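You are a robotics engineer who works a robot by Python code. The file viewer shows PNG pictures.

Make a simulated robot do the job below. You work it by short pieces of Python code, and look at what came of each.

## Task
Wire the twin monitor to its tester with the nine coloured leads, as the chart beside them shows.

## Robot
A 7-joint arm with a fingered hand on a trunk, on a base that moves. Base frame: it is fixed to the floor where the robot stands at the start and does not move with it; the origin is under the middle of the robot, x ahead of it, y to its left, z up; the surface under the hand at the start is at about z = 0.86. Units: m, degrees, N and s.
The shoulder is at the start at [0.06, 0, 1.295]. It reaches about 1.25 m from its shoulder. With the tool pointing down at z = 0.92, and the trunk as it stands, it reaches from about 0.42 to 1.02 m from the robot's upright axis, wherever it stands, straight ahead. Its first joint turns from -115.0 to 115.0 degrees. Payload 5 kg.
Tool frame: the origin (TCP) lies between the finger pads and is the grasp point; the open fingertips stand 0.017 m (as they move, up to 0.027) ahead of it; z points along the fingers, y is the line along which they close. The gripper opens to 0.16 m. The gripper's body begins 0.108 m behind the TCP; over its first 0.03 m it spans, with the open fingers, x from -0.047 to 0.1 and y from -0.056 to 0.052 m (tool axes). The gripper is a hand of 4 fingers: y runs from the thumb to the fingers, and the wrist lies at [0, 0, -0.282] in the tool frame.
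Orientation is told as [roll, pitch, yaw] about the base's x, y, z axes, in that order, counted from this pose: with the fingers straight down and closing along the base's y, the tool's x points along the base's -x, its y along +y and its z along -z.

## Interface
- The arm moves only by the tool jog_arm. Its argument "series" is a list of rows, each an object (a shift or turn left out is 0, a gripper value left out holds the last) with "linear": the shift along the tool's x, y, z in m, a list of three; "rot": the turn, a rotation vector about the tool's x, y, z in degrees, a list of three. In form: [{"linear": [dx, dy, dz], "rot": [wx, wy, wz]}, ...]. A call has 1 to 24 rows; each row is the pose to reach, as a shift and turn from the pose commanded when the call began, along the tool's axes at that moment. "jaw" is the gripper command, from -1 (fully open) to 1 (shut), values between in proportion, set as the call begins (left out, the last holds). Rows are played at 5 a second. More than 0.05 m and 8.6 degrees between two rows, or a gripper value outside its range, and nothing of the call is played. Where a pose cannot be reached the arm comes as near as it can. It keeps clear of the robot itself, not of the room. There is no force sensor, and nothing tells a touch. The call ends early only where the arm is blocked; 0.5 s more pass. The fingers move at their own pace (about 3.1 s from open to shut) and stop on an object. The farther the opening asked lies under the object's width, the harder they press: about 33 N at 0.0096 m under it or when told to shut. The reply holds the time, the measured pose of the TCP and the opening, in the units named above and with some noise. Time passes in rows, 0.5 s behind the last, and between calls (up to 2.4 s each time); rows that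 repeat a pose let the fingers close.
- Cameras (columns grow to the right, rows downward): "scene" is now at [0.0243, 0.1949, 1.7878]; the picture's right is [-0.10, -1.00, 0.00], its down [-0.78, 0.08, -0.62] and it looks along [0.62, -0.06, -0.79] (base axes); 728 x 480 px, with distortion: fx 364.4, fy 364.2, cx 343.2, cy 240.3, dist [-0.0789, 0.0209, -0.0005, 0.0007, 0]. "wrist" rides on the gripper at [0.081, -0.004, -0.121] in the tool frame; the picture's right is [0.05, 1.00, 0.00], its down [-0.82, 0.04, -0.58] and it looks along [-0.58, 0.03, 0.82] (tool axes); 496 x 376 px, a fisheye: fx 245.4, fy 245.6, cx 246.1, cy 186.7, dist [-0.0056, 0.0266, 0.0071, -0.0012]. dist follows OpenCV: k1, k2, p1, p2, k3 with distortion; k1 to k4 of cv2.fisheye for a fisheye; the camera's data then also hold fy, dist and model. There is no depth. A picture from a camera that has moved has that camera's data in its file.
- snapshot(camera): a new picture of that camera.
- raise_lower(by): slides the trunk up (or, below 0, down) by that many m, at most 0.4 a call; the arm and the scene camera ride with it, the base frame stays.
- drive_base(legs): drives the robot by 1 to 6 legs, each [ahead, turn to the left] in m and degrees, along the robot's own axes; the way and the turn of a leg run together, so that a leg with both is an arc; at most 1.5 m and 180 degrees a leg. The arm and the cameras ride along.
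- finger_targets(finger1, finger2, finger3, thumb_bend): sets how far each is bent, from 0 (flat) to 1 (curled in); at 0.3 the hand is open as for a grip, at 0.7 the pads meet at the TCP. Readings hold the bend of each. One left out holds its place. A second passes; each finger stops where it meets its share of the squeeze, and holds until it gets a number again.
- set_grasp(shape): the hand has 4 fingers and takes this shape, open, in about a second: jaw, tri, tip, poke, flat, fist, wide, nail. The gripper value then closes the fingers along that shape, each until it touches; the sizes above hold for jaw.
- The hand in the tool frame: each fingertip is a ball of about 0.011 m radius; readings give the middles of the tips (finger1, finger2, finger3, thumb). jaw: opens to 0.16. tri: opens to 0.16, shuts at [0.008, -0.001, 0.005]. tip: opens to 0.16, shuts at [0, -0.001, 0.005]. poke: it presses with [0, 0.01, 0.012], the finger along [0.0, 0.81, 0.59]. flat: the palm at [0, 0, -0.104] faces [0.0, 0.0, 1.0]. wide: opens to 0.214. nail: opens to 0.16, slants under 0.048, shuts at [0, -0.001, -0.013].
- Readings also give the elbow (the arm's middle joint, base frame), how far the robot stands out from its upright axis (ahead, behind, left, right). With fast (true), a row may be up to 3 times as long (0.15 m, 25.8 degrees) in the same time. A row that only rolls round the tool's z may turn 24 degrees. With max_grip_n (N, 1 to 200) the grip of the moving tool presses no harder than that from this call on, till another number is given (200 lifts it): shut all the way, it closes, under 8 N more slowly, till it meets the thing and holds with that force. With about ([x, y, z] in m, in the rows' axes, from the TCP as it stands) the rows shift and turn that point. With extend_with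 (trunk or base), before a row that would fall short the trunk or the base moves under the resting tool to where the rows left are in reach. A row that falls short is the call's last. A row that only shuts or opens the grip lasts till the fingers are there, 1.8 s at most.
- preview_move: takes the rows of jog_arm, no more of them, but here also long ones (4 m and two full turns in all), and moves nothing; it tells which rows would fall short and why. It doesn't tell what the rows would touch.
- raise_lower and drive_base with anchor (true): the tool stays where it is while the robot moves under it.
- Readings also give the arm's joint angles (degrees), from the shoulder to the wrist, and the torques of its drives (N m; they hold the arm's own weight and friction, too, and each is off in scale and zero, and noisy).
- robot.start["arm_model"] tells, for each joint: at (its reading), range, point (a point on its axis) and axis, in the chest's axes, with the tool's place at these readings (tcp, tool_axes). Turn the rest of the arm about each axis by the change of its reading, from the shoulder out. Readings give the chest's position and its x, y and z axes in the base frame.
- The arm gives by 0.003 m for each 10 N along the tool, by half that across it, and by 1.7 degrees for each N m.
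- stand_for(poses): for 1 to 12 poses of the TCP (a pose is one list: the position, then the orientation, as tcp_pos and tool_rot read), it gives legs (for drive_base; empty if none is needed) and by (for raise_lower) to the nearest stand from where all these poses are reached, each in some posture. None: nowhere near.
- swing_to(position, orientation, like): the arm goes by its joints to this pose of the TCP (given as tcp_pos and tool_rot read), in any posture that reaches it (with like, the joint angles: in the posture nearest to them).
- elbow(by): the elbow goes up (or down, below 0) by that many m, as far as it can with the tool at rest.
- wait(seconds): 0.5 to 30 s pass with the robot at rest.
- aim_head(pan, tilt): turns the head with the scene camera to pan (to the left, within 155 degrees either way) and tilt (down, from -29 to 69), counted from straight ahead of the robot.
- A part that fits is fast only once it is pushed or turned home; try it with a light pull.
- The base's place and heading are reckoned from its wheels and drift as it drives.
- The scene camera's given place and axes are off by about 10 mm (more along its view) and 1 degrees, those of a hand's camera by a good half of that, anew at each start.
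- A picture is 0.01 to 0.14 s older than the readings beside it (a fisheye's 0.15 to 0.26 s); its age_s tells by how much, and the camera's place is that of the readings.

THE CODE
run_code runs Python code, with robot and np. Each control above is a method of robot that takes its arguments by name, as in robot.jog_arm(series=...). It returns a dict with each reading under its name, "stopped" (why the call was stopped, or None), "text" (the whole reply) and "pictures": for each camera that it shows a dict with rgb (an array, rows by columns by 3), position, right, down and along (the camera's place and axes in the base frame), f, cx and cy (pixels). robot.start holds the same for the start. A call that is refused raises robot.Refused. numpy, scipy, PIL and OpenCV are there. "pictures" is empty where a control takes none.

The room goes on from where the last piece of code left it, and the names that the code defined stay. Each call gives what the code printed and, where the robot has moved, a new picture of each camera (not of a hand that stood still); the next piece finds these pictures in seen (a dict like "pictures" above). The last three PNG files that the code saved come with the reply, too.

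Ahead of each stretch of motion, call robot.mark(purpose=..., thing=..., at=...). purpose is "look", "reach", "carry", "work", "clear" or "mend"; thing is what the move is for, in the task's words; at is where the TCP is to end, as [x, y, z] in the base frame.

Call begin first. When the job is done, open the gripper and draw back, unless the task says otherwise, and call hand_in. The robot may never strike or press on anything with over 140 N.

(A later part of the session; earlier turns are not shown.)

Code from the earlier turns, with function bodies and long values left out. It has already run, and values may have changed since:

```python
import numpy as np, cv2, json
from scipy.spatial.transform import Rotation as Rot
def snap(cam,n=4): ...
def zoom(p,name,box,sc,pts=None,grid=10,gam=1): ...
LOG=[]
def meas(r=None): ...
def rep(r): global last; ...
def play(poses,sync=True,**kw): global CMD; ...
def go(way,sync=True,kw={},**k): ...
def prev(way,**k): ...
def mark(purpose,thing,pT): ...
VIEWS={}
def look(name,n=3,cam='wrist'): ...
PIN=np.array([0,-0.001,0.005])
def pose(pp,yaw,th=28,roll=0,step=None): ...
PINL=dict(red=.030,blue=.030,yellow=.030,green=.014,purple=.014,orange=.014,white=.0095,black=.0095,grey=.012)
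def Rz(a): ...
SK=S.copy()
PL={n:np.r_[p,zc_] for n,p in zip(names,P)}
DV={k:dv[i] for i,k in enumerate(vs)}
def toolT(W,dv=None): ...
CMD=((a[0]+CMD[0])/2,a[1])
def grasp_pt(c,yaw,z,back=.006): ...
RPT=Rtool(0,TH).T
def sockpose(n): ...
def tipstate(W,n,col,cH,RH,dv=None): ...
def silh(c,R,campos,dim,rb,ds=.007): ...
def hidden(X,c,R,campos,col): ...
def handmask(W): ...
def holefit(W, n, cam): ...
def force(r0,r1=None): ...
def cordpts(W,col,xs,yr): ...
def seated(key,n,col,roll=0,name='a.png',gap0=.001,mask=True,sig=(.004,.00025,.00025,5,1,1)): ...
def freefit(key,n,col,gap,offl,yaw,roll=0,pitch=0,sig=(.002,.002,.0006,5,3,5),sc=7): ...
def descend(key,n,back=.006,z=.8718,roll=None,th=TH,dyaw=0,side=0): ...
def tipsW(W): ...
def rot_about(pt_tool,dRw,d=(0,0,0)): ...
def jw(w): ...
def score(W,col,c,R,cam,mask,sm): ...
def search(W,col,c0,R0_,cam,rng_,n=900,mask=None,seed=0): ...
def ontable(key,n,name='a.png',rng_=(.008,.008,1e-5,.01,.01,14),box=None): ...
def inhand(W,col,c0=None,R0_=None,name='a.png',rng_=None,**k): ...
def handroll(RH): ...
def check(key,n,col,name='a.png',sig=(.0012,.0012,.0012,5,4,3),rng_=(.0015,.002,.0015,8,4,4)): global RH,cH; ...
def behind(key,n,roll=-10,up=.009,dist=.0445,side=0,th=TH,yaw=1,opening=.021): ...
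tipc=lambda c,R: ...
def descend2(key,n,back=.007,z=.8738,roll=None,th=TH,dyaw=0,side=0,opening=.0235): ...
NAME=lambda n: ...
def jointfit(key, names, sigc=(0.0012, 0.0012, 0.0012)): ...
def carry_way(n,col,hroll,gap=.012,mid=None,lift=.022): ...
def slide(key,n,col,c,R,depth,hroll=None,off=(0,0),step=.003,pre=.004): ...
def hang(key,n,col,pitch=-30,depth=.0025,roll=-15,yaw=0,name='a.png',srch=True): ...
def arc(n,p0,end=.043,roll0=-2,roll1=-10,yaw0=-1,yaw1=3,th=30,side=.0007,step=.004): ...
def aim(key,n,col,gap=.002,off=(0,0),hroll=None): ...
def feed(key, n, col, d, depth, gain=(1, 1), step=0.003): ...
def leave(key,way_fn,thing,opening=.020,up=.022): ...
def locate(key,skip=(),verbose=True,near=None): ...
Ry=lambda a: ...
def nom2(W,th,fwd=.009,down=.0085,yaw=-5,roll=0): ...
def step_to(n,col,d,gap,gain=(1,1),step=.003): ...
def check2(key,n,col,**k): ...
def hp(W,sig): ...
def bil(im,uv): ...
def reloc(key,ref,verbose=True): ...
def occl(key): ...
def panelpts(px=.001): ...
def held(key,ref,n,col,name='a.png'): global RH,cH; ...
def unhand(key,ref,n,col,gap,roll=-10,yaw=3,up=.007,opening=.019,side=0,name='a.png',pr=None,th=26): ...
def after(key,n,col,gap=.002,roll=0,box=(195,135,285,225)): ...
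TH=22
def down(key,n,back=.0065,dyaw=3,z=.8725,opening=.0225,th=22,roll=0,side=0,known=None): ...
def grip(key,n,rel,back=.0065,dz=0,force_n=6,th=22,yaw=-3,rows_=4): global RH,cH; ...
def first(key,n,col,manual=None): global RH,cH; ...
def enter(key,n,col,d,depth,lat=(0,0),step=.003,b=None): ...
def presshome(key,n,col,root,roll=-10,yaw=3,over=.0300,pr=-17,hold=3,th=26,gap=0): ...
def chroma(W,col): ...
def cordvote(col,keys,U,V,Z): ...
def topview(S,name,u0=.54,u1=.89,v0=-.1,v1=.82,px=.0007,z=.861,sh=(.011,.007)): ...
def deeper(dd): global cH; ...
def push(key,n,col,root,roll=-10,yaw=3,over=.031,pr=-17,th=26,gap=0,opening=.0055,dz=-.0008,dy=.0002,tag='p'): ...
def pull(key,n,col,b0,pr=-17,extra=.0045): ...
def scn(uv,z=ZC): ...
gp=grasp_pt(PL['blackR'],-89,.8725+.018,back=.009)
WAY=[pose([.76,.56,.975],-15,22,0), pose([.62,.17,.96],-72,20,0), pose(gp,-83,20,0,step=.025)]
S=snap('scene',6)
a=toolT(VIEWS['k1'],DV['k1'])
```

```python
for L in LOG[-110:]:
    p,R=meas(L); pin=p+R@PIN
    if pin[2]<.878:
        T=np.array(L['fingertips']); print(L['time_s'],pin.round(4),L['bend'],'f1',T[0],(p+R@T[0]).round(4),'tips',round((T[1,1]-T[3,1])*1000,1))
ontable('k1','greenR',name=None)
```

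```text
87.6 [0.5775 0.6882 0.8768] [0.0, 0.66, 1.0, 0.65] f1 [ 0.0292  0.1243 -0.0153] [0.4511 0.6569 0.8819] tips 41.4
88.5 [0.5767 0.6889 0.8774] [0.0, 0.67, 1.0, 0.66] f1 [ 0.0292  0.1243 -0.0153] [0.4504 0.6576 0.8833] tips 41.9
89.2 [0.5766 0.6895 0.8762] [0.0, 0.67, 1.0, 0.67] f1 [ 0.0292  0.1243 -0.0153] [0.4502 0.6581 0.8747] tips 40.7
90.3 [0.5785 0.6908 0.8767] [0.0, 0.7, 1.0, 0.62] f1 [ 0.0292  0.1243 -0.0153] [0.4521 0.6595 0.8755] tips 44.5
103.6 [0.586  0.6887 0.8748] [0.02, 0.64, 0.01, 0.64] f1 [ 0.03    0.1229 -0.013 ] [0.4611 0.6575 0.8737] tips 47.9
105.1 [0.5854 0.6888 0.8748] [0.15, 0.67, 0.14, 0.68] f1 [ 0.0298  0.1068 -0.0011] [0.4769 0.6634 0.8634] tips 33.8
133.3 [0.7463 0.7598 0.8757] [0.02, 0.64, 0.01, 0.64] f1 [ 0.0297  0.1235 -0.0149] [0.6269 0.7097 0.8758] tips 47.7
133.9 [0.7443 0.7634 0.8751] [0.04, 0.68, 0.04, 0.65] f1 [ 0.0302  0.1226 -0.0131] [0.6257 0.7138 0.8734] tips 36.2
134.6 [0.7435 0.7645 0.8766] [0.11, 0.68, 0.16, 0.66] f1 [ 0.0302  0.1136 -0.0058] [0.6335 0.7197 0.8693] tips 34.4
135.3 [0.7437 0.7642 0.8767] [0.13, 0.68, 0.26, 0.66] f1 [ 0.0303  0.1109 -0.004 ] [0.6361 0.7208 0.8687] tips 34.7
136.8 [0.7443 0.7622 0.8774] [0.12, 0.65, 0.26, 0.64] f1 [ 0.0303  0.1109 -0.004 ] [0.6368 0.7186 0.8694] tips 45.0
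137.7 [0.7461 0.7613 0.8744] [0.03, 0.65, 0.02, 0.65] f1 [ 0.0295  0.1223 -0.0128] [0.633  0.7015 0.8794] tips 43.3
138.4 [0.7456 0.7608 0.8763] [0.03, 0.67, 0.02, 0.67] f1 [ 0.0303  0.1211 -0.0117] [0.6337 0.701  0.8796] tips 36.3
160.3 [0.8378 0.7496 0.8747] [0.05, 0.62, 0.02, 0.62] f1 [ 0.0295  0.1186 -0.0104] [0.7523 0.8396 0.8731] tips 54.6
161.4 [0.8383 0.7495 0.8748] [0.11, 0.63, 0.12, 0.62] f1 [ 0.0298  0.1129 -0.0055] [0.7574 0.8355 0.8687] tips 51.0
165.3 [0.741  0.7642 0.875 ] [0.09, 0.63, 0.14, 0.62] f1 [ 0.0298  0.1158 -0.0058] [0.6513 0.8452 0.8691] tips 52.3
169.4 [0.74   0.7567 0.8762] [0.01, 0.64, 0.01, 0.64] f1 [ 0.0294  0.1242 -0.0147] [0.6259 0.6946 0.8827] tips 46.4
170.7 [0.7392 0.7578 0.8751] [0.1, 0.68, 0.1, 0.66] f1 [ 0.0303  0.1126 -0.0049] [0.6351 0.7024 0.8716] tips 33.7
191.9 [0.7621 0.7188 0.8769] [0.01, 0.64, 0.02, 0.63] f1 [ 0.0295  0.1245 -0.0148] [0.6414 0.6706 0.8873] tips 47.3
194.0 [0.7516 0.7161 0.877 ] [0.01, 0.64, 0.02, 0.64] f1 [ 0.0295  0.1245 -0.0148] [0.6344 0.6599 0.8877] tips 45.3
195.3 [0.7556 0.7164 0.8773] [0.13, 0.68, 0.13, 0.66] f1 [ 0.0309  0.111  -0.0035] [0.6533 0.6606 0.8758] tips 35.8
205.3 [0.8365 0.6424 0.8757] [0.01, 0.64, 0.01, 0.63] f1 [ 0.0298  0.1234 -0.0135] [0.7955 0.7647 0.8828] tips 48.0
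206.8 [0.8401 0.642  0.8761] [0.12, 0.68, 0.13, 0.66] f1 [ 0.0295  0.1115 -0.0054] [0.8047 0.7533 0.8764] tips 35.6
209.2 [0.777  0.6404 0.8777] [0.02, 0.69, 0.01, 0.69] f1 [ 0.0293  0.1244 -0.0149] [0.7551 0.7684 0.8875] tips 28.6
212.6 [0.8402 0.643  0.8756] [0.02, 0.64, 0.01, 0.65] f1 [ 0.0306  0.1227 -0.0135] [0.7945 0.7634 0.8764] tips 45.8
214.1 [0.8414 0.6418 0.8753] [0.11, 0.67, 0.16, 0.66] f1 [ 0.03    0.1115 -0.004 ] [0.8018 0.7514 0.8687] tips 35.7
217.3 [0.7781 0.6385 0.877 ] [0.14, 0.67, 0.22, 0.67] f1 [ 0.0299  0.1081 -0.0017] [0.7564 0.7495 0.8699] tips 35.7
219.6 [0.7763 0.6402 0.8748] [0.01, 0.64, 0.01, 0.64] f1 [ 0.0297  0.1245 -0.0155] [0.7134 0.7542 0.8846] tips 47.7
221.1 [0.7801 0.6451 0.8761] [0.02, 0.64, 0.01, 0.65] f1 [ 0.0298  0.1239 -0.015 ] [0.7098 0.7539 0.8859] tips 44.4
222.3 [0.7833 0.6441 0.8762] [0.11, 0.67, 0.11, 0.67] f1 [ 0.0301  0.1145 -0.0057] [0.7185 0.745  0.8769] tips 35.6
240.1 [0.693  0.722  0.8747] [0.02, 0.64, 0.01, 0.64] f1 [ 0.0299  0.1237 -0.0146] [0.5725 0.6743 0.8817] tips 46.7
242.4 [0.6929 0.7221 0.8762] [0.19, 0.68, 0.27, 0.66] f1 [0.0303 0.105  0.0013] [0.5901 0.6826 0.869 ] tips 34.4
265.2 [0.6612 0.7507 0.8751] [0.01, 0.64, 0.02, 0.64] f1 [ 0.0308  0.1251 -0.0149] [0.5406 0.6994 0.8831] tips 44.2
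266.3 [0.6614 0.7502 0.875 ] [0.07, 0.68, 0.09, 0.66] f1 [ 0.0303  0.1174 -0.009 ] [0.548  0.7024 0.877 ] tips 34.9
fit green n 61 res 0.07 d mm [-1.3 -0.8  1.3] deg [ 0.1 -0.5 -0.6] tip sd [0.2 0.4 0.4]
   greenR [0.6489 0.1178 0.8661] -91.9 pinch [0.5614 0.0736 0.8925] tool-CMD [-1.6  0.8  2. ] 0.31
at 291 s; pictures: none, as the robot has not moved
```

```python
print(len(LOG), list(LOG[0].keys()))
for L in LOG[:75]:
    p,R=meas(L); pin=p+R@PIN; T=np.array(L['fingertips'])
    print(L['time_s'],pin.round(4),L['bend'],L.get('shape',L.get('grasp','')),T[1].round(3),round((T[1,1]-T[3,1])*1000,1),round(np.degrees(np.arccos(-R[2,2]))))
```

```text
163 ['stopped', 'text', 'time_s', 'tcp_pos', 'tool_rot', 'grip_width', 'shape', 'bend', 'fingertips', 'joint angles', 'joint torques', 'elbow', 'trunk travel left (down, up)', 'robot x, y, heading', 'stands out', 'chest position', 'chest axes', 'head pan, tilt']
0.9 [ 0.6662 -0.0234  1.2251] [0.03, 0.3, 0.03, 0.25] tip [-0.     0.09   0.007] 183.0 0
4.0 [ 0.6661 -0.0233  1.225 ] [0.02, 0.63, 0.02, 0.62] tip [0.    0.024 0.006] 52.5 0
5.3 [ 0.6662 -0.0234  1.225 ] [0.01, 0.62, 0.4, 0.62] fingers [0.001 0.028 0.006] 56.7 0
12.6 [ 0.675  -0.0663  1.2257] [0.0, 0.62, 1.0, 0.62] fingers [0.001 0.028 0.006] 56.3 0
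15.6 [ 0.6754 -0.0672  1.0316] [0.0, 0.62, 1.0, 0.62] fingers [0.001 0.028 0.006] 56.3 0
16.6 [ 0.6755 -0.0671  1.0314] [0.0, 0.62, 1.0, 0.62] fingers [0.001 0.028 0.006] 56.3 0
17.8 [ 0.6753 -0.0671  1.0312] [0.0, 0.62, 1.0, 0.62] fingers [0.001 0.028 0.006] 56.3 0
20.8 [0.7927 0.218  0.9928] [0.0, 0.62, 1.0, 0.62] fingers [0.001 0.028 0.006] 56.3 28
23.5 [0.7822 0.5605 0.9962] [0.0, 0.62, 1.0, 0.62] fingers [0.001 0.028 0.006] 56.3 28
26.6 [0.703  0.6307 0.9256] [0.0, 0.62, 1.0, 0.62] fingers [0.001 0.028 0.006] 56.3 27
28.1 [0.7067 0.6562 0.878 ] [0.0, 0.62, 1.0, 0.62] fingers [0.001 0.028 0.006] 56.3 30
28.8 [0.7101 0.6558 0.8754] [0.0, 0.62, 1.0, 0.62] fingers [0.001 0.028 0.006] 54.0 30
30.1 [0.7121 0.6558 0.8768] [0.0, 0.65, 1.0, 0.68] fingers [-0.     0.019  0.008] 37.0 31
31.7 [0.7116 0.6564 0.9006] [0.0, 0.63, 1.0, 0.7] fingers [-0.     0.024  0.009] 34.5 30
35.9 [0.8151 0.4714 0.9218] [0.0, 0.63, 1.0, 0.7] fingers [-0.     0.024  0.009] 34.5 30
37.8 [0.8357 0.4689 0.9266] [0.0, 0.63, 1.0, 0.7] fingers [-0.     0.024  0.009] 34.5 32
38.8 [0.8431 0.4672 0.9238] [0.0, 0.67, 1.0, 0.7] fingers [-0.     0.018  0.006] 23.1 32
39.3 [0.843  0.4671 0.9242] [0.0, 0.67, 1.0, 0.35] fingers [-0.     0.018  0.006] 23.2 32
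40.5 [0.843  0.4671 0.9242] [0.0, 0.62, 1.0, 0.62] fingers [-0.001  0.026  0.006] 55.1 32
42.2 [0.8511 0.4702 0.8832] [0.0, 0.62, 1.0, 0.62] fingers [-0.001  0.026  0.006] 54.6 30
43.7 [0.8477 0.4686 0.8772] [0.0, 0.62, 1.0, 0.63] fingers [-0.001  0.026  0.006] 53.8 31
44.7 [0.8464 0.4657 0.8786] [0.0, 0.69, 1.0, 0.68] fingers [0.    0.013 0.006] 34.8 31
46.7 [0.839  0.4688 0.8937] [0.0, 0.7, 1.0, 0.68] fingers [0.    0.011 0.006] 34.5 30
48.2 [0.8434 0.481  0.9189] [0.0, 0.7, 1.0, 0.68] fingers [0.    0.011 0.006] 34.5 33
49.5 [0.8516 0.4813 0.9199] [0.0, 0.7, 1.0, 0.68] fingers [0.    0.011 0.006] 34.5 33
50.7 [0.8567 0.4807 0.9202] [0.0, 0.7, 1.0, 0.68] fingers [0.    0.01  0.006] 32.9 33
51.5 [0.8564 0.4808 0.9201] [0.0, 0.7, 1.0, 0.68] fingers [0.    0.01  0.006] 32.9 33
52.7 [0.8577 0.4815 0.9207] [0.0, 0.65, 1.0, 0.62] fingers [0.    0.021 0.006] 53.5 33
53.8 [0.8476 0.4796 0.9126] [0.0, 0.65, 1.0, 0.63] fingers [-0.     0.02   0.005] 47.2 30
55.1 [0.8494 0.4733 0.914 ] [0.0, 0.64, 1.0, 0.71] fingers [-0.001  0.021  0.008] 32.6 30
56.4 [0.8497 0.4733 0.9132] [0.0, 0.64, 1.0, 0.7] fingers [-0.     0.022  0.008] 33.8 30
57.4 [0.8511 0.4714 0.914 ] [0.0, 0.63, 1.0, 0.7] fingers [0.    0.024 0.009] 33.2 30
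58.2 [0.8506 0.4716 0.914 ] [0.0, 0.63, 1.0, 0.7] fingers [0.    0.024 0.009] 33.2 30
59.3 [0.8519 0.4724 0.9124] [0.0, 0.61, 1.0, 0.65] fingers [0.    0.029 0.007] 52.1 30
60.8 [0.8509 0.4734 0.9135] [0.0, 0.61, 1.0, 0.65] fingers [0.    0.029 0.007] 52.1 30
62.1 [0.851  0.4733 0.9131] [0.0, 0.66, 1.0, 0.69] fingers [-0.     0.019  0.006] 32.2 30
63.6 [0.8565 0.4746 0.9143] [0.0, 0.68, 1.0, 0.7] fingers [0.    0.016 0.004] 33.7 31
65.0 [0.8556 0.4743 0.914 ] [0.0, 0.68, 1.0, 0.7] fingers [0.    0.016 0.004] 33.9 31
65.9 [0.8514 0.4741 0.9133] [0.0, 0.7, 1.0, 0.65] fingers [-0.     0.014  0.002] 31.8 30
67.1 [0.8496 0.4733 0.9141] [0.0, 0.64, 1.0, 0.64] fingers [-0.     0.023  0.006] 47.2 30
68.4 [0.8294 0.4735 0.9131] [0.0, 0.64, 1.0, 0.64] fingers [-0.     0.023  0.006] 45.9 31
69.7 [0.8278 0.4745 0.9119] [0.0, 0.69, 1.0, 0.69] fingers [-0.     0.013  0.007] 28.2 30
71.2 [0.8376 0.4753 0.9118] [0.0, 0.69, 1.0, 0.69] fingers [-0.     0.013  0.006] 28.4 30
72.1 [0.8351 0.4751 0.9142] [0.0, 0.69, 1.0, 0.7] fingers [-0.     0.014  0.008] 28.9 31
73.1 [0.8355 0.475  0.9137] [0.0, 0.64, 1.0, 0.65] fingers [0.001 0.024 0.006] 47.3 30
75.3 [0.8499 0.4756 0.9134] [0.0, 0.64, 1.0, 0.65] fingers [0.001 0.024 0.006] 46.6 30
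76.5 [0.8502 0.4746 0.9137] [0.0, 0.67, 1.0, 0.68] fingers [0.001 0.017 0.006] 33.7 30
77.3 [0.8491 0.4746 0.9126] [0.0, 0.67, 1.0, 0.68] fingers [0.001 0.017 0.006] 33.6 31
77.8 [0.8502 0.4753 0.913 ] [0.0, 0.67, 1.0, 0.68] fingers [0.001 0.017 0.006] 33.6 30
78.9 [0.8497 0.4751 0.9132] [0.0, 0.63, 1.0, 0.63] fingers [0.    0.025 0.006] 51.9 30
83.8 [0.576  0.6921 0.8899] [0.0, 0.63, 1.0, 0.63] fingers [0.    0.025 0.006] 51.9 30
85.3 [0.5768 0.6903 0.8768] [0.0, 0.63, 1.0, 0.64] fingers [0.    0.025 0.006] 51.7 30
86.6 [0.5771 0.6901 0.8741] [0.0, 0.7, 1.0, 0.61] fingers [0.    0.011 0.005] 36.0 30
87.6 [0.5775 0.6882 0.8768] [0.0, 0.66, 1.0, 0.65] fingers [-0.     0.017  0.007] 41.4 30
88.5 [0.5767 0.6889 0.8774] [0.0, 0.67, 1.0, 0.66] fingers [-0.     0.017  0.007] 41.9 30
89.2 [0.5766 0.6895 0.8762] [0.0, 0.67, 1.0, 0.67] fingers [-0.     0.017  0.007] 40.7 30
90.3 [0.5785 0.6908 0.8767] [0.0, 0.7, 1.0, 0.62] fingers [-0.001  0.012  0.006] 44.5 30
91.8 [0.5775 0.6897 0.8998] [0.0, 0.7, 1.0, 0.64] fingers [-0.001  0.012  0.006] 40.0 30
92.7 [0.5775 0.6897 0.8996] [0.01, 0.31, 0.11, 0.31] nail [-0.001  0.089  0.006] 177.8 30
95.8 [0.5776 0.6897 0.8995] [0.02, 0.68, 0.02, 0.53] nail [ 0.001  0.024 -0.012] 50.3 30
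96.7 [0.5776 0.6897 0.8995] [0.02, 0.31, 0.02, 0.32] tip [0.001 0.088 0.007] 175.0 30
102.4 [0.5794 0.6932 0.885 ] [0.02, 0.64, 0.01, 0.64] tip [0.    0.023 0.006] 48.9 30
103.6 [0.586  0.6887 0.8748] [0.02, 0.64, 0.01, 0.64] tip [0.    0.023 0.006] 47.9 30
105.1 [0.5854 0.6888 0.8748] [0.15, 0.67, 0.14, 0.68] tip [0.    0.016 0.006] 33.8 30
106.8 [0.5859 0.6875 0.8997] [0.11, 0.67, 0.14, 0.67] tip [0.    0.017 0.007] 36.2 30
111.6 [0.8367 0.5141 0.9228] [0.12, 0.67, 0.16, 0.67] tip [0.    0.017 0.006] 36.2 33
112.3 [0.8376 0.5121 0.9228] [0.12, 0.67, 0.16, 0.67] tip [0.    0.017 0.006] 36.2 33
113.6 [0.8481 0.5105 0.9231] [0.1, 0.67, 0.15, 0.67] tip [0.    0.016 0.006] 34.2 33
116.3 [0.8277 0.5097 0.9234] [0.03, 0.65, 0.05, 0.65] tip [-0.     0.02   0.006] 42.4 33
117.9 [0.8294 0.5099 0.9122] [0.03, 0.69, 0.01, 0.69] tip [-0.     0.013  0.006] 27.3 31
118.8 [0.8254 0.5105 0.9119] [0.02, 0.65, 0.01, 0.65] tip [0.    0.02  0.005] 43.5 31
120.5 [0.8335 0.5147 0.8849] [0.05, 0.66, 0.02, 0.66] tip [-0.     0.018  0.007] 36.3 26
122.0 [0.8349 0.5133 0.8831] [0.13, 0.7, 0.17, 0.68] tip [-0.     0.011  0.005] 25.7 26
124.4 [0.8271 0.5107 0.9117] [0.15, 0.7, 0.15, 0.69] tip [-0.     0.011  0.006] 25.6 26
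126.0 [0.8352 0.5115 0.9116] [0.26, 0.7, 0.27, 0.69] tip [0.    0.01  0.005] 22.6 26
at 291 s; pictures: none, as the robot has not moved
```

```python
rel=down('k1','blackR',back=.009,dyaw=6,th=19,z=.8720)
```

```text
t 292.7 T [0.5628 0.0705 0.88  ] q [6.9, 17.2, -4.2, 138.1, -42.8, 25.6, 22.6] bend [0.01, 0.64, 0.02, 0.64] stop None []
   err mm [-2.565   0.097   3.2724] deg 0.27
   force on hand (u,v,z) N [-1.5 -0.3  6.6]
fit black n 55 res 0.1 d mm [ 0.  -0.  -0.5] deg [ 0.5 -0.2  0.3] tip sd [0.5 0.1 0.4]
   blackR [0.564  0.0605 0.8644] -90.2 pinch [0.563  0.0696 0.8737] tool-CMD [-1.5  0.9  1.7] 0.29
   plug from pinch (fwd,left,up) [ 9.1  1.  -9.4] bend [0.01, 0.64, 0.02, 0.64]
at 293 s; pictures: scene, wrist, a.png
```

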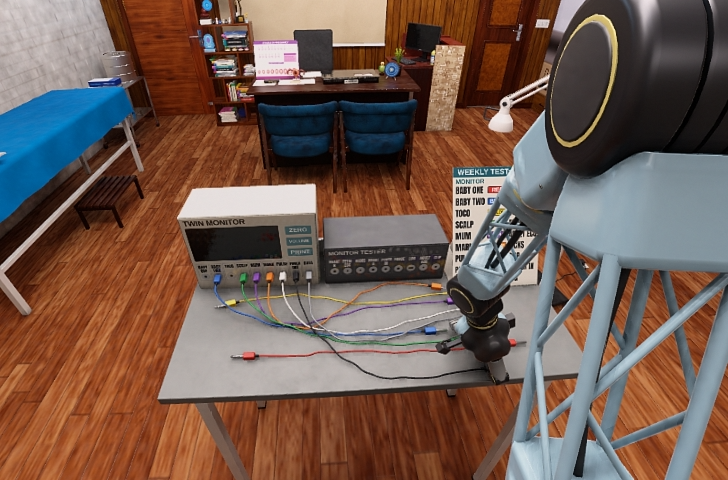

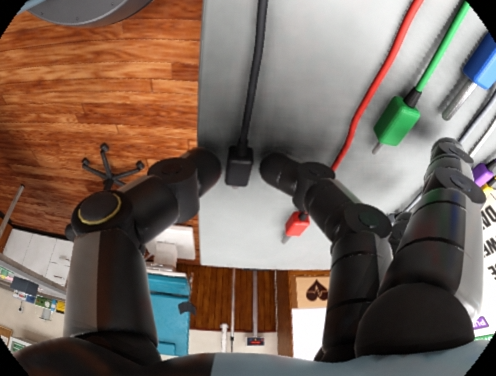

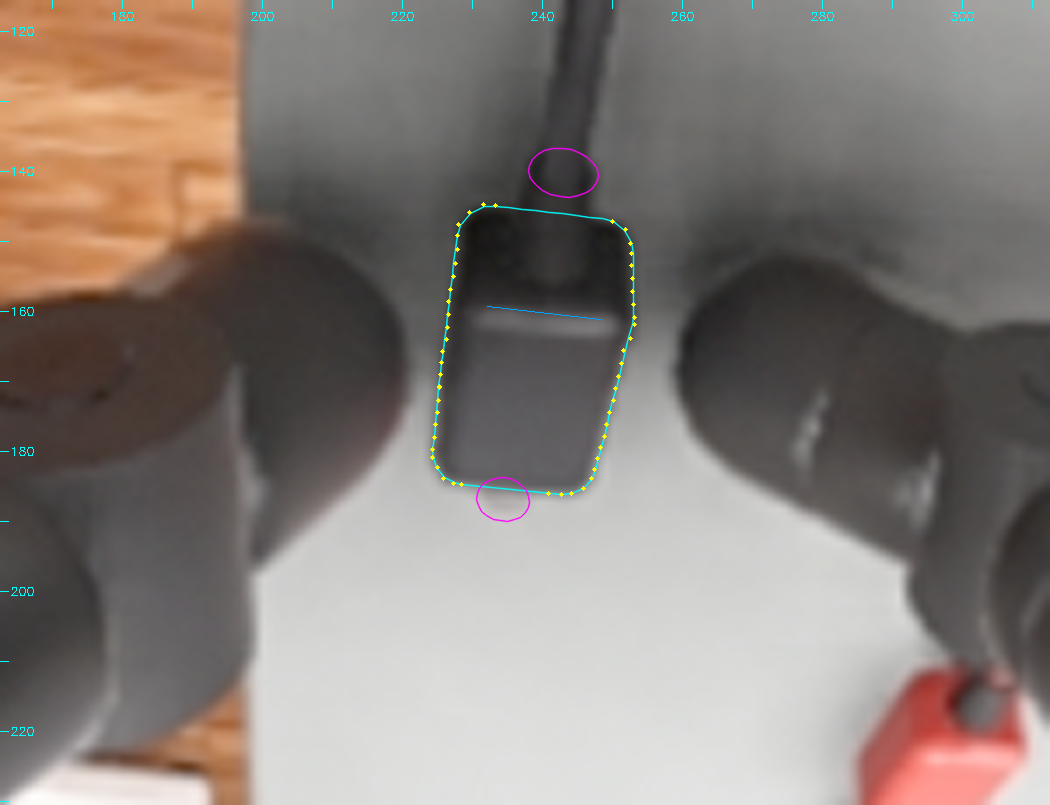

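```python
grip('k2','blackR',rel,back=.009,dz=-.0003,th=19,yaw=-5)
```

```text
t 294.0 T [0.5637 0.0709 0.8805] q [7.1, 17.3, -4.0, 137.9, -42.4, 26.0, 22.1] bend [0.1, 0.68, 0.11, 0.66] stop None []
   err mm [-2.6359  0.5253  4.0724] deg 0.49
   force on hand (u,v,z) N [-2.4 -2.8  2.6]
fit black n 24 res 0.07 d mm [-0.1  1.1 -0.9] deg [ 0.9 -0.4  0.9] tip sd [1.1 0.4 0.7]
  centre from pinch (plug axes) mm [ 8.8  1.8 -9.2] rpy in hand [  1.7 -11.4  -4.2] tip dist 34.0
at 294 s; pictures: scene, wrist, a.png
```

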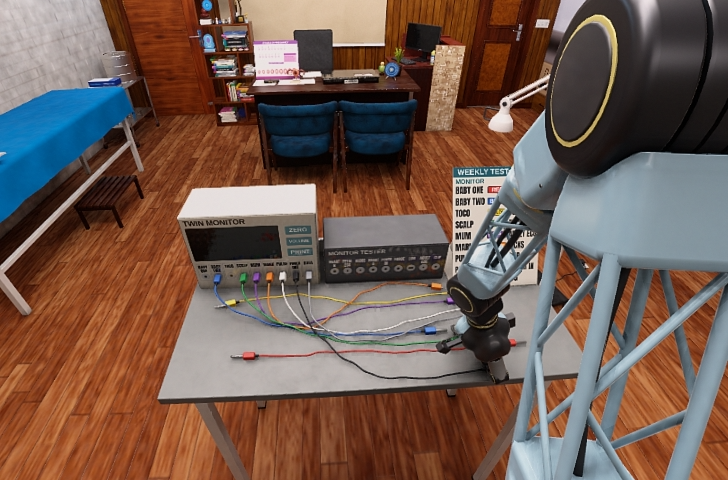

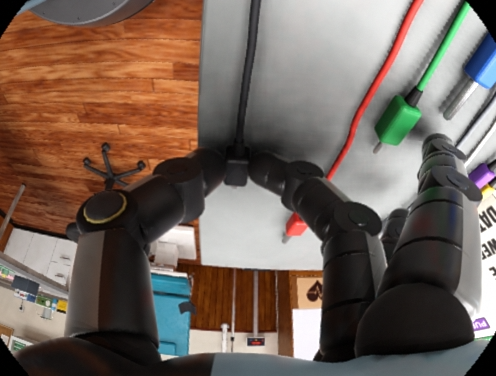

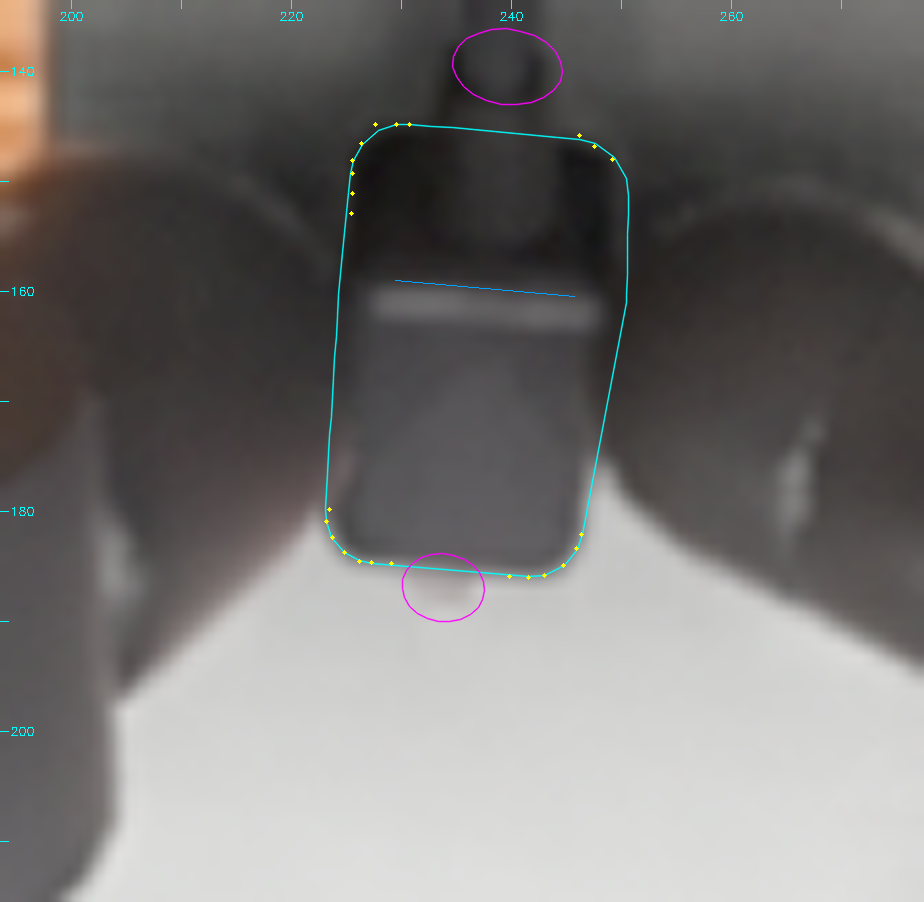

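```python
TH=19
way=carry_way('T4','black',2,gap=.006,lift=.03,mid=[(np.array([.60,.15,.955]),-62),(np.array([.70,.245,.965]),-25),(np.array([.79,.26,.935]),0)])
prev(way)
mark('carry','black lead, tester plug',way[-1][0]); go(way,sync=False)
d,e=first('k3','T4','black')
```

```text
21 rows
every row is in reach
fingertips at the last pose, as now bent (base frame): [[0.875, -0.003, 0.928], [0.867, -0.109, 0.921], [0.927, -0.027, 0.946], [0.854, -0.14, 0.922]]
t 298.7 T [0.8281 0.259  0.9266] q [23.2, 29.0, 28.7, 112.5, -24.4, 24.3, -71.8] bend [0.16, 0.68, 0.16, 0.67] stop None []
   err mm [-2.3739 -2.1618  1.3597] deg 0.24
locate ['T0', 'T1', 'T4', 'T8'] dv [ 0.  -0.3  0.4 -0.4 -1.2 -0.3] res px 0.03
fit black n 34 res 0.09 d mm [ 0.7  0.3 -0.3] deg [-2.2  1.4  1.7] tip sd [0.8 0.4 0.6]
  centre from pinch (plug axes) mm [ 8.4  1.6 -8.9] rpy in hand [  2.2 -11.8  -2.6] tip dist 35.8
tip - socket (in,left,up) mm [-7.9  0.2  0.5] roll,pitch,yaw [ 4.5 -0.7  1.6] body gap 17.4
   tool-CMD [-1.6 -1.4 -0.2]
at 299 s; pictures: scene, wrist, a.png
```

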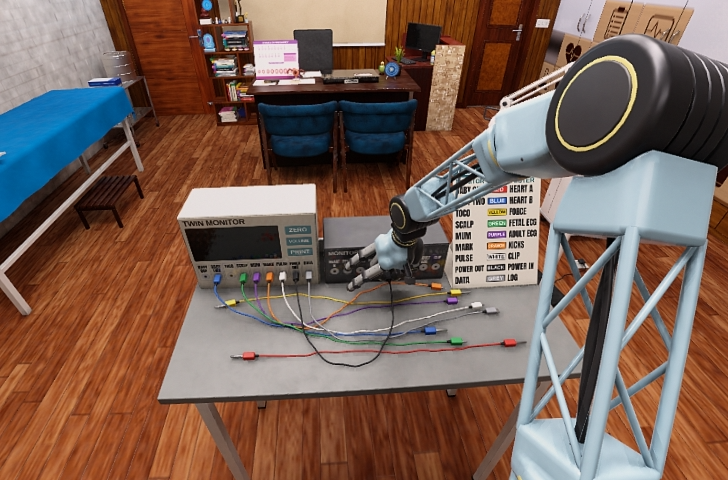

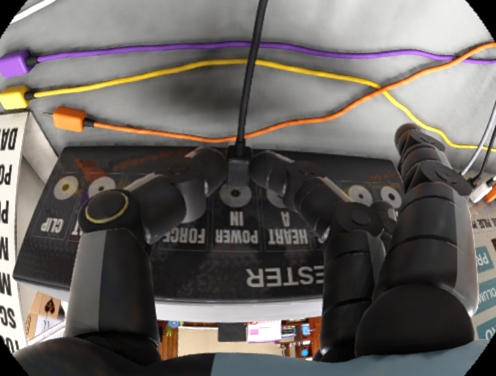

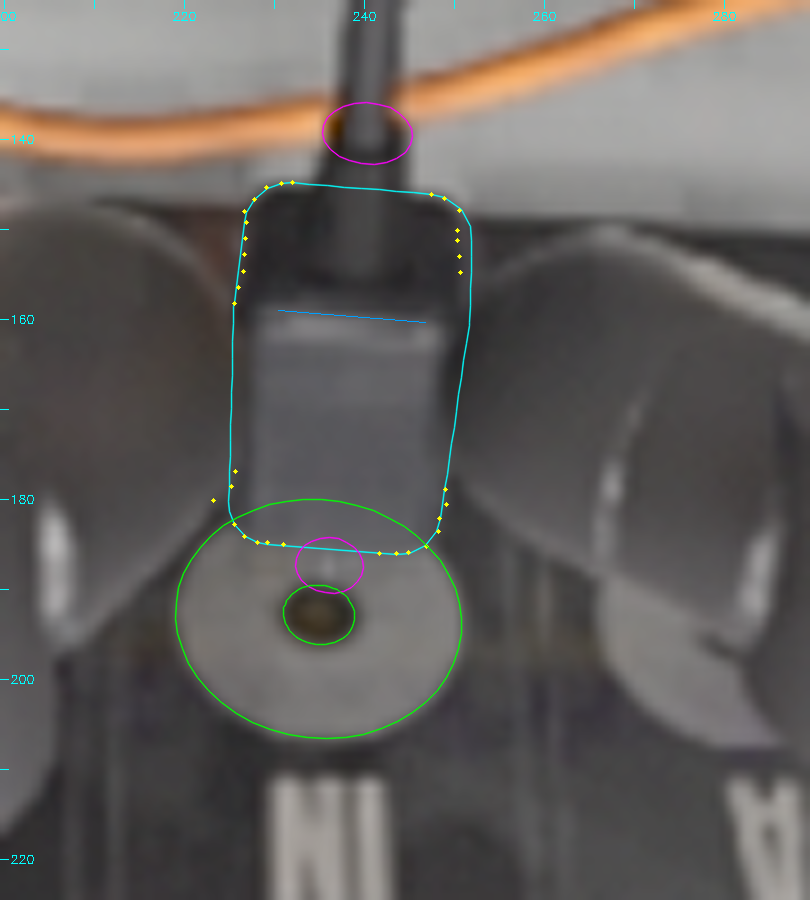

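```python
aim('k3','T4','black',gap=.0015)
d,e=held('k4','k3','T4','black')
```

```text
t 299.5 T [0.835  0.2616 0.9264] q [21.8, 29.6, 27.6, 111.1, -24.4, 25.4, -70.0] bend [0.14, 0.68, 0.14, 0.67] stop None []
   err mm [-0.3593  1.1513  1.4084] deg 0.29
   force on hand (u,v,z) N [ 0.8 -0.7 -2.4]
reloc k4 on k3 n 2500 corr 0.85 dv [-0.7 -0.7 -0.2 -1.2  0.8  5.9]
fit black n 33 res 0.15 d mm [-0.6  0.3 -0.3] deg [-0.9 -2.8 -0.2] tip sd [0.5 0.3 0.7]
  centre from pinch (plug axes) mm [ 7.3  2.1 -9.5] rpy in hand [  1.4 -14.7  -2.9] tip dist 35.8
tip - socket (in,left,up) mm [-2.8  1.1  0.7] roll,pitch,yaw [ 3.7 -2.9 -0.2] body gap 12.3
   tool-CMD [-0.7  0.9 -0.2]
at 300 s; pictures: scene, wrist, a.png
```

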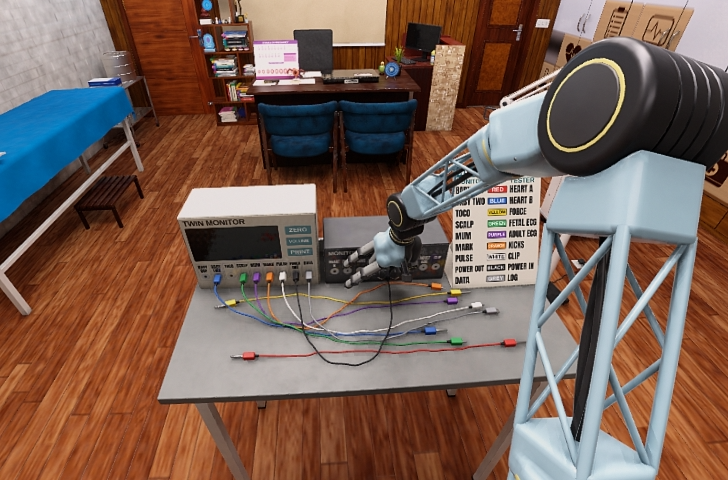

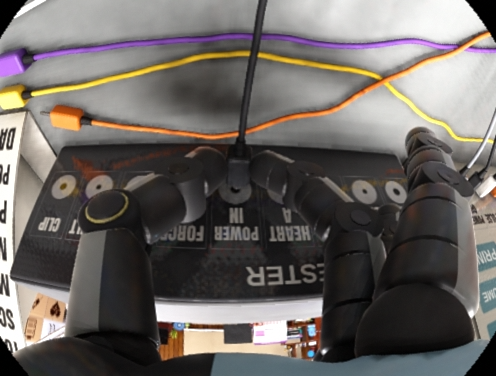

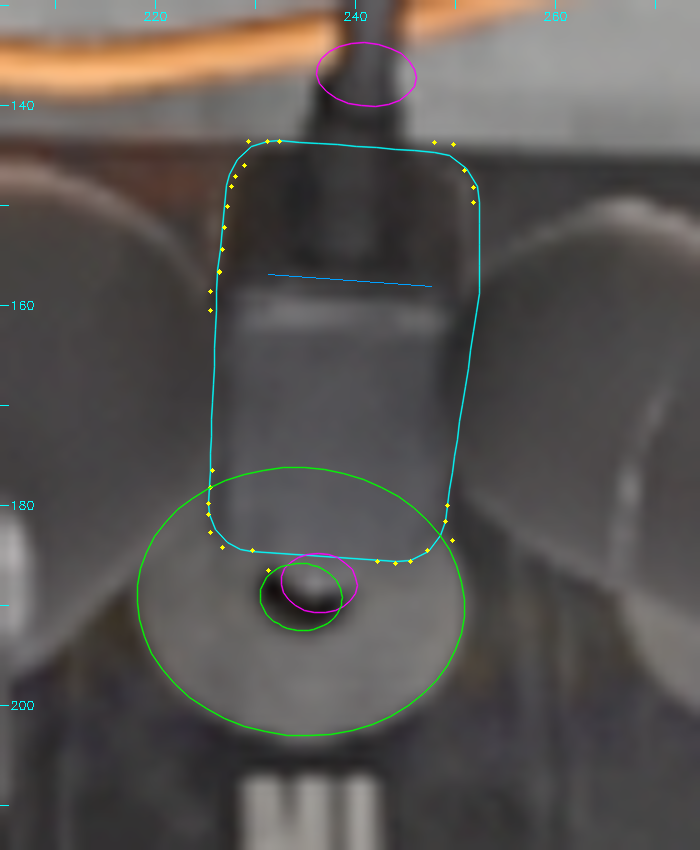

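```python
W=VIEWS['k3']; cH,RH=inhand(W,'black',*nom2(W,19,fwd=.0085,down=.009,yaw=-3.5),sig=(.0012,.0012,.0012,3,1.5,3),name=None,rads=(2.5,2,1.5))
HK=(cH.copy(),RH.copy())
d,e=tipstate(VIEWS['k4'],'T4','black',cH,RH,DV['k4'])
b0,d,e=enter('k5','T4','black',d,.003,lat=(-.0008,.0003))
cH,RH=HK; d,e=tipstate(VIEWS['k5'],'T4','black',cH,RH,DV['k5'])
```

```text
fit black n 31 res 0.1 d mm [ 0.3  1.  -0.3] deg [ 0.9 -0.6  1.1] tip sd [0.7 0.4 0.6]
  centre from pinch (plug axes) mm [ 8.6  1.7 -9. ] rpy in hand [  1.3 -11.6  -2.4] tip dist 35.8
tip - socket (in,left,up) mm [-2.   1.  -0.4] roll,pitch,yaw [3.7 0.2 0.4] body gap 11.5
t 300.4 T [0.8401 0.2605 0.9273] q [22.1, 30.0, 27.9, 110.5, -24.3, 25.7, -70.6] bend [0.14, 0.67, 0.14, 0.67] stop None []
   err mm [-0.3007  0.9647  2.0084] deg 0.21
   force on hand (u,v,z) N [-4.1  0.1  3.2]
reloc k5 on k3 n 2500 corr 0.81 dv [-0.6  1.3 -1.3 -0.8 -0.5 -0.8]
fit black n 31 res 0.31 d mm [ 0.2  0.8 -0.4] deg [-1.5  1.2  4. ] tip sd [0.6 0.4 0.7]
  centre from pinch (plug axes) mm [ 9.2  2.1 -9.2] rpy in hand [ -0.9 -10.4   1.6] tip dist 35.8
tip - socket (in,left,up) mm [ 3.1  2.4 -0.8] roll,pitch,yaw [2.2 1.1 4.3] body gap 6.4
   tool-CMD [-0.8  0.6 -0.1]
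tip - socket (in,left,up) mm [ 2.9 -0.1 -0. ] roll,pitch,yaw [3.7 0.1 0.3] body gap 6.6
at 300 s; pictures: scene, wrist, a.png
```

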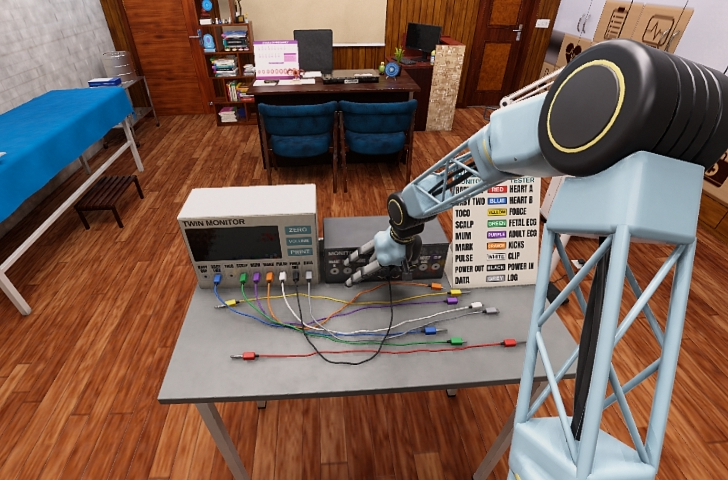

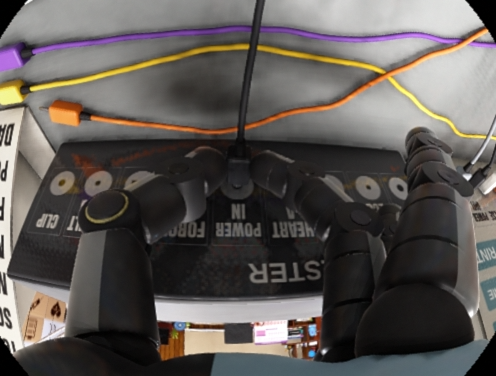

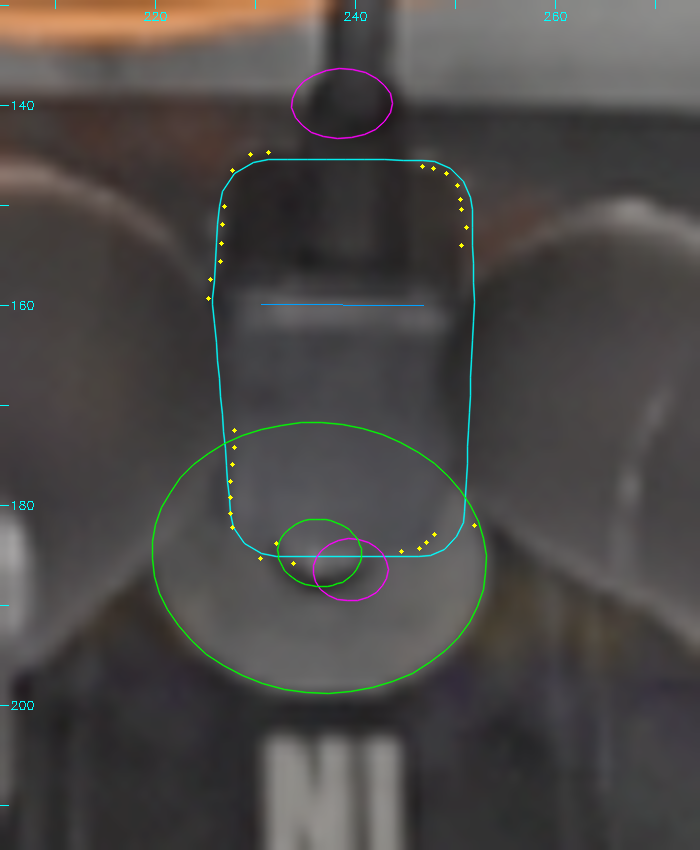

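```python
def tips(key,n=None):
    a=toolT(VIEWS[key],DV[key]); T=np.array(VIEWS[key]['rd']['fingertips']); X=np.array([a[0]+a[1]@t for t in T])
    print('tips T',X.round(4).tolist(),'hand ypr',Rot.from_matrix(a[1]@RPT.T).as_euler('xyz',degrees=True).round(1))
    if n:
        s,Rs_=sockpose(n); print('ball surface to panel mm',(-(Rs_.T@(X-s).T)[0]*1000-11).round(1))
    return X
for k in['k3','k4','k5']: tips(k,'T4')
for k,n in [('g8p','M3')]:
    tips(k,n)
print([k for k in VIEWS])
```

```text
tips T [[0.7932, 0.3662, 0.9232], [0.8301, 0.2756, 0.9202], [0.8497, 0.3696, 0.9426], [0.8312, 0.2398, 0.9195]] hand ypr [  4.2 -48.9   0.5]
ball surface to panel mm [67.3 29.5 10.7 28. ]
tips T [[0.8007, 0.37, 0.9244], [0.8363, 0.277, 0.9199], [0.8578, 0.3708, 0.9427], [0.8366, 0.2412, 0.9192]] hand ypr [  4.3 -48.3  -0.9]
ball surface to panel mm [59.8 23.3  2.7 22.7]
tips T [[0.8057, 0.3689, 0.9247], [0.8412, 0.2759, 0.9203], [0.8628, 0.3697, 0.9432], [0.8415, 0.2401, 0.9196]] hand ypr [  4.3 -48.3  -1. ]
ball surface to panel mm [54.7 18.4 -2.3 17.8]
tips T [[0.8039, 0.7523, 0.882], [0.8366, 0.6674, 0.9095], [0.8591, 0.7596, 0.9085], [0.8374, 0.6425, 0.9145]] hand ypr [-15.8 -54.7  15.8]
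ball surface to panel mm [60.8 27.2  5.6 26.1]
['w2', 't1', 'm1', 'g1', 'g2', 'g3', 'g4', 'g5', 'g6', 'g7', 'g8', 'g9', 'g10', 'g11', 'g12', 'g13', 'g14', 'g15', 'g16', 'g17', 'g18', 'g19', 'g20', 'g21', 'g22', 'g23', 'g24', 'g25', 'g26', 'g27', 'g28', 'g29', 'g30', 'k1', 'k2', 'k3', 'k4', 'k5', 'k6', 'k7', 'k8', 'k9', 'k10', 'k11', 'k12', 'k13', 'k14', 'k15', 'k16', 'k17', 'k18', 'k19', 'k20', 'k21', 'k22', 'k23', 'w1', 'w3', 'w4', 'w5', 'w6', 'w7', 'w8', 'w9', 'w10', 'w11', 'w12', 'w13', 'w14', 'w15', 'w16', 'w17', 'o1', 'o2', 'o3', 'o4', 'o5', 'o6', 'o7', 'o8', 'o9', 'o10', 'o11', 'o11u', 'o11up', 'o11upq', 'o12', 'p1', 'p2', 'p3', 'p4', 'p5', 'p6', 'p7', 'p8', 'p9', 'p10', 'p11', 'p12', 'p13', 'p14', 'p15', 'p16', 'p17', 'p18', 'p19', 'p20', 'p21', 'p22', 'p23', 'p24', 'p24u', 'p24up', 'p24upq', 'b1', 'b1d', 'b2', 'b3', 'b4', 'b5', 'b6', 'b6u', 'b6up', 'b7', 'b7q', 'g1d', 'S1', 'g6u', 'g6up', 'g8p', 'g8pq', 'k1d']
at 300 s; pictures: none, as the robot has not moved
```

```python
def turn_in(n,col,dyaw,adv,lat=(0,0),step=.002):
    s,Rs_=sockpose(n); Q=Rz(dyaw); l=Rs_@np.array([adv,lat[0],lat[1]])
    p1=s+Q@(CMD[0]-s); R1=Q@CMD[1]; Qh=Rz(dyaw*.7)
    way=[(s+Qh@(CMD[0]-s)+l*.3,Qh@CMD[1]),(p1+l*.7,R1),(p1+l,R1)]
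    mark('carry',col+' lead, '+('monitor' if n[0]=='M' else 'tester')+' plug',way[-1][0]); play(way,sync=False)
turn_in('T4','black',3.5,.0033); force(b0)
d,e=held('kr6','k3','T4','black'); cH,RH=HK; d,e=tipstate(VIEWS['kr6'],'T4','black',cH,RH,DV['kr6']); tips('kr6','T4')
```

```text
t 301.3 T [0.8417 0.2591 0.9278] q [24.3, 30.9, 30.2, 109.8, -24.1, 26.5, -74.8] bend [0.26, 0.68, 0.23, 0.67] stop None []
   err mm [-2.0222  1.4121  2.5084] deg 0.19
   force on hand (u,v,z) N [-6.3 -0.1  3.5]
reloc kr6 on k3 n 2500 corr 0.81 dv [-1.1 -0.1 -0.1  0.6 -1.  -3.6]
fit black n 19 res 0.18 d mm [ 0.  -0.  -0.6] deg [-0.2  0.6 -0.4] tip sd [0.6 0.6 0.8]
  centre from pinch (plug axes) mm [  8.7   0.7 -10. ] rpy in hand [  1.2 -11.   -2.8] tip dist 33.4
tip - socket (in,left,up) mm [ 5.4  0.1 -0.9] roll,pitch,yaw [3.4 0.8 3.1] body gap 4.1
   tool-CMD [-1.6  0.9 -0.1]
tip - socket (in,left,up) mm [ 5.4  0.2 -0.1] roll,pitch,yaw [3.6 0.3 3.4] body gap 4.1
tips T [[0.8061, 0.3525, 0.9169], [0.843, 0.2742, 0.9205], [0.8626, 0.3595, 0.9365], [0.845, 0.2408, 0.9204]] hand ypr [  4.2 -48.2   2.1]
ball surface to panel mm [54.1 16.6 -2.2 14.3]
at 301 s; pictures: scene, wrist, a.png
```

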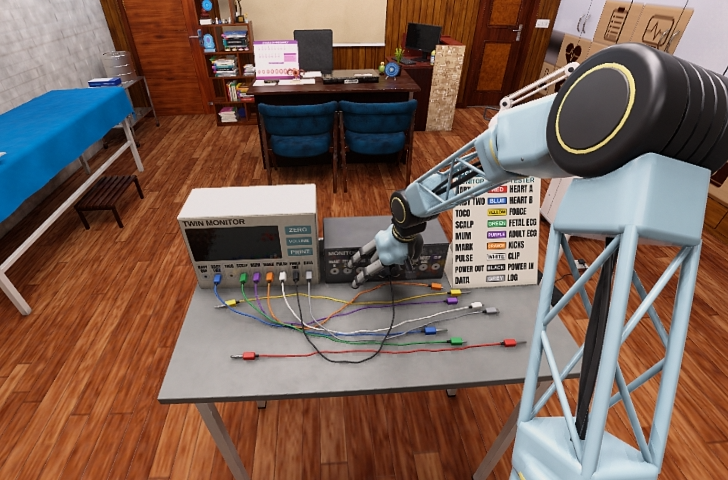

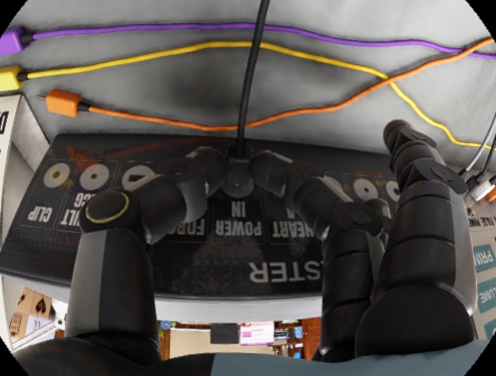

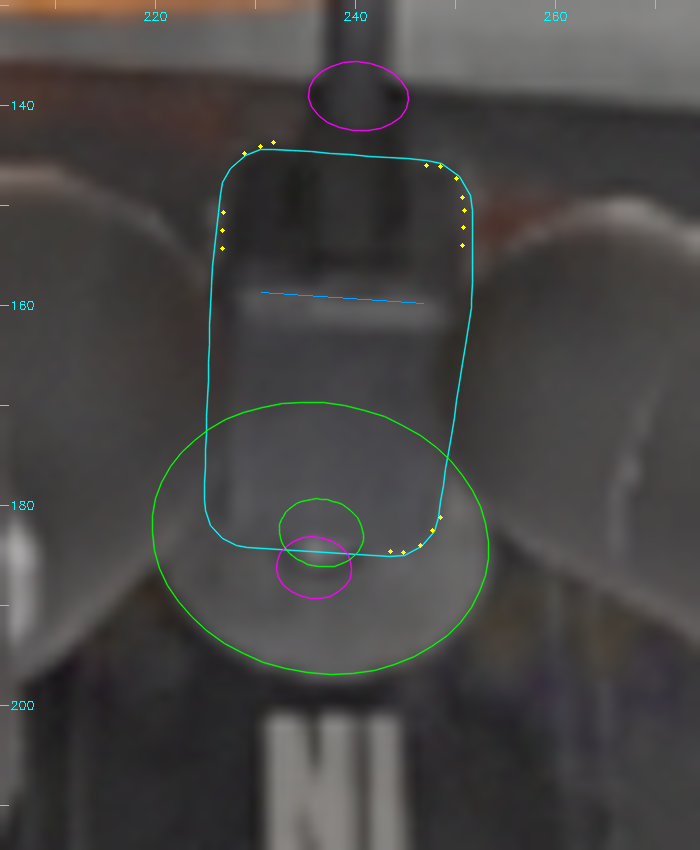

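```python
xh,root=unhand('kr6','k3','T4','black',.0041,roll=0,yaw=3,up=-.008,pr=3)
zoom(VIEWS['kr6u'],'b.png',(195,120,285,225),9,gam=.55)
```

```text
t 303.4 T [0.8248 0.2616 0.9097] q [11.6, 26.5, 15.5, 118.7, -32.5, 11.1, -61.5] bend [0.02, 0.65, 0.03, 0.66] stop None []
   err mm [1.2385 1.798  2.1916] deg 0.2
reloc kr6u on k3 n 2500 corr 0.84 dv [ 0.2 -1.5 -0.9  6.5  0.8 -3.9]
pinch-socket [-43.8  -1.1  -6.6] tool-CMD [0.8 0.2 1.3]
  hang: pin in 8.3 mm, roll -1.4 pitch -8.6 yaw 4.8 off [-0.1 -0.6] cord root - socket [-37.4  -2.9  -6.3] n 41
at 303 s; pictures: scene, wrist, a.png, b.png
```

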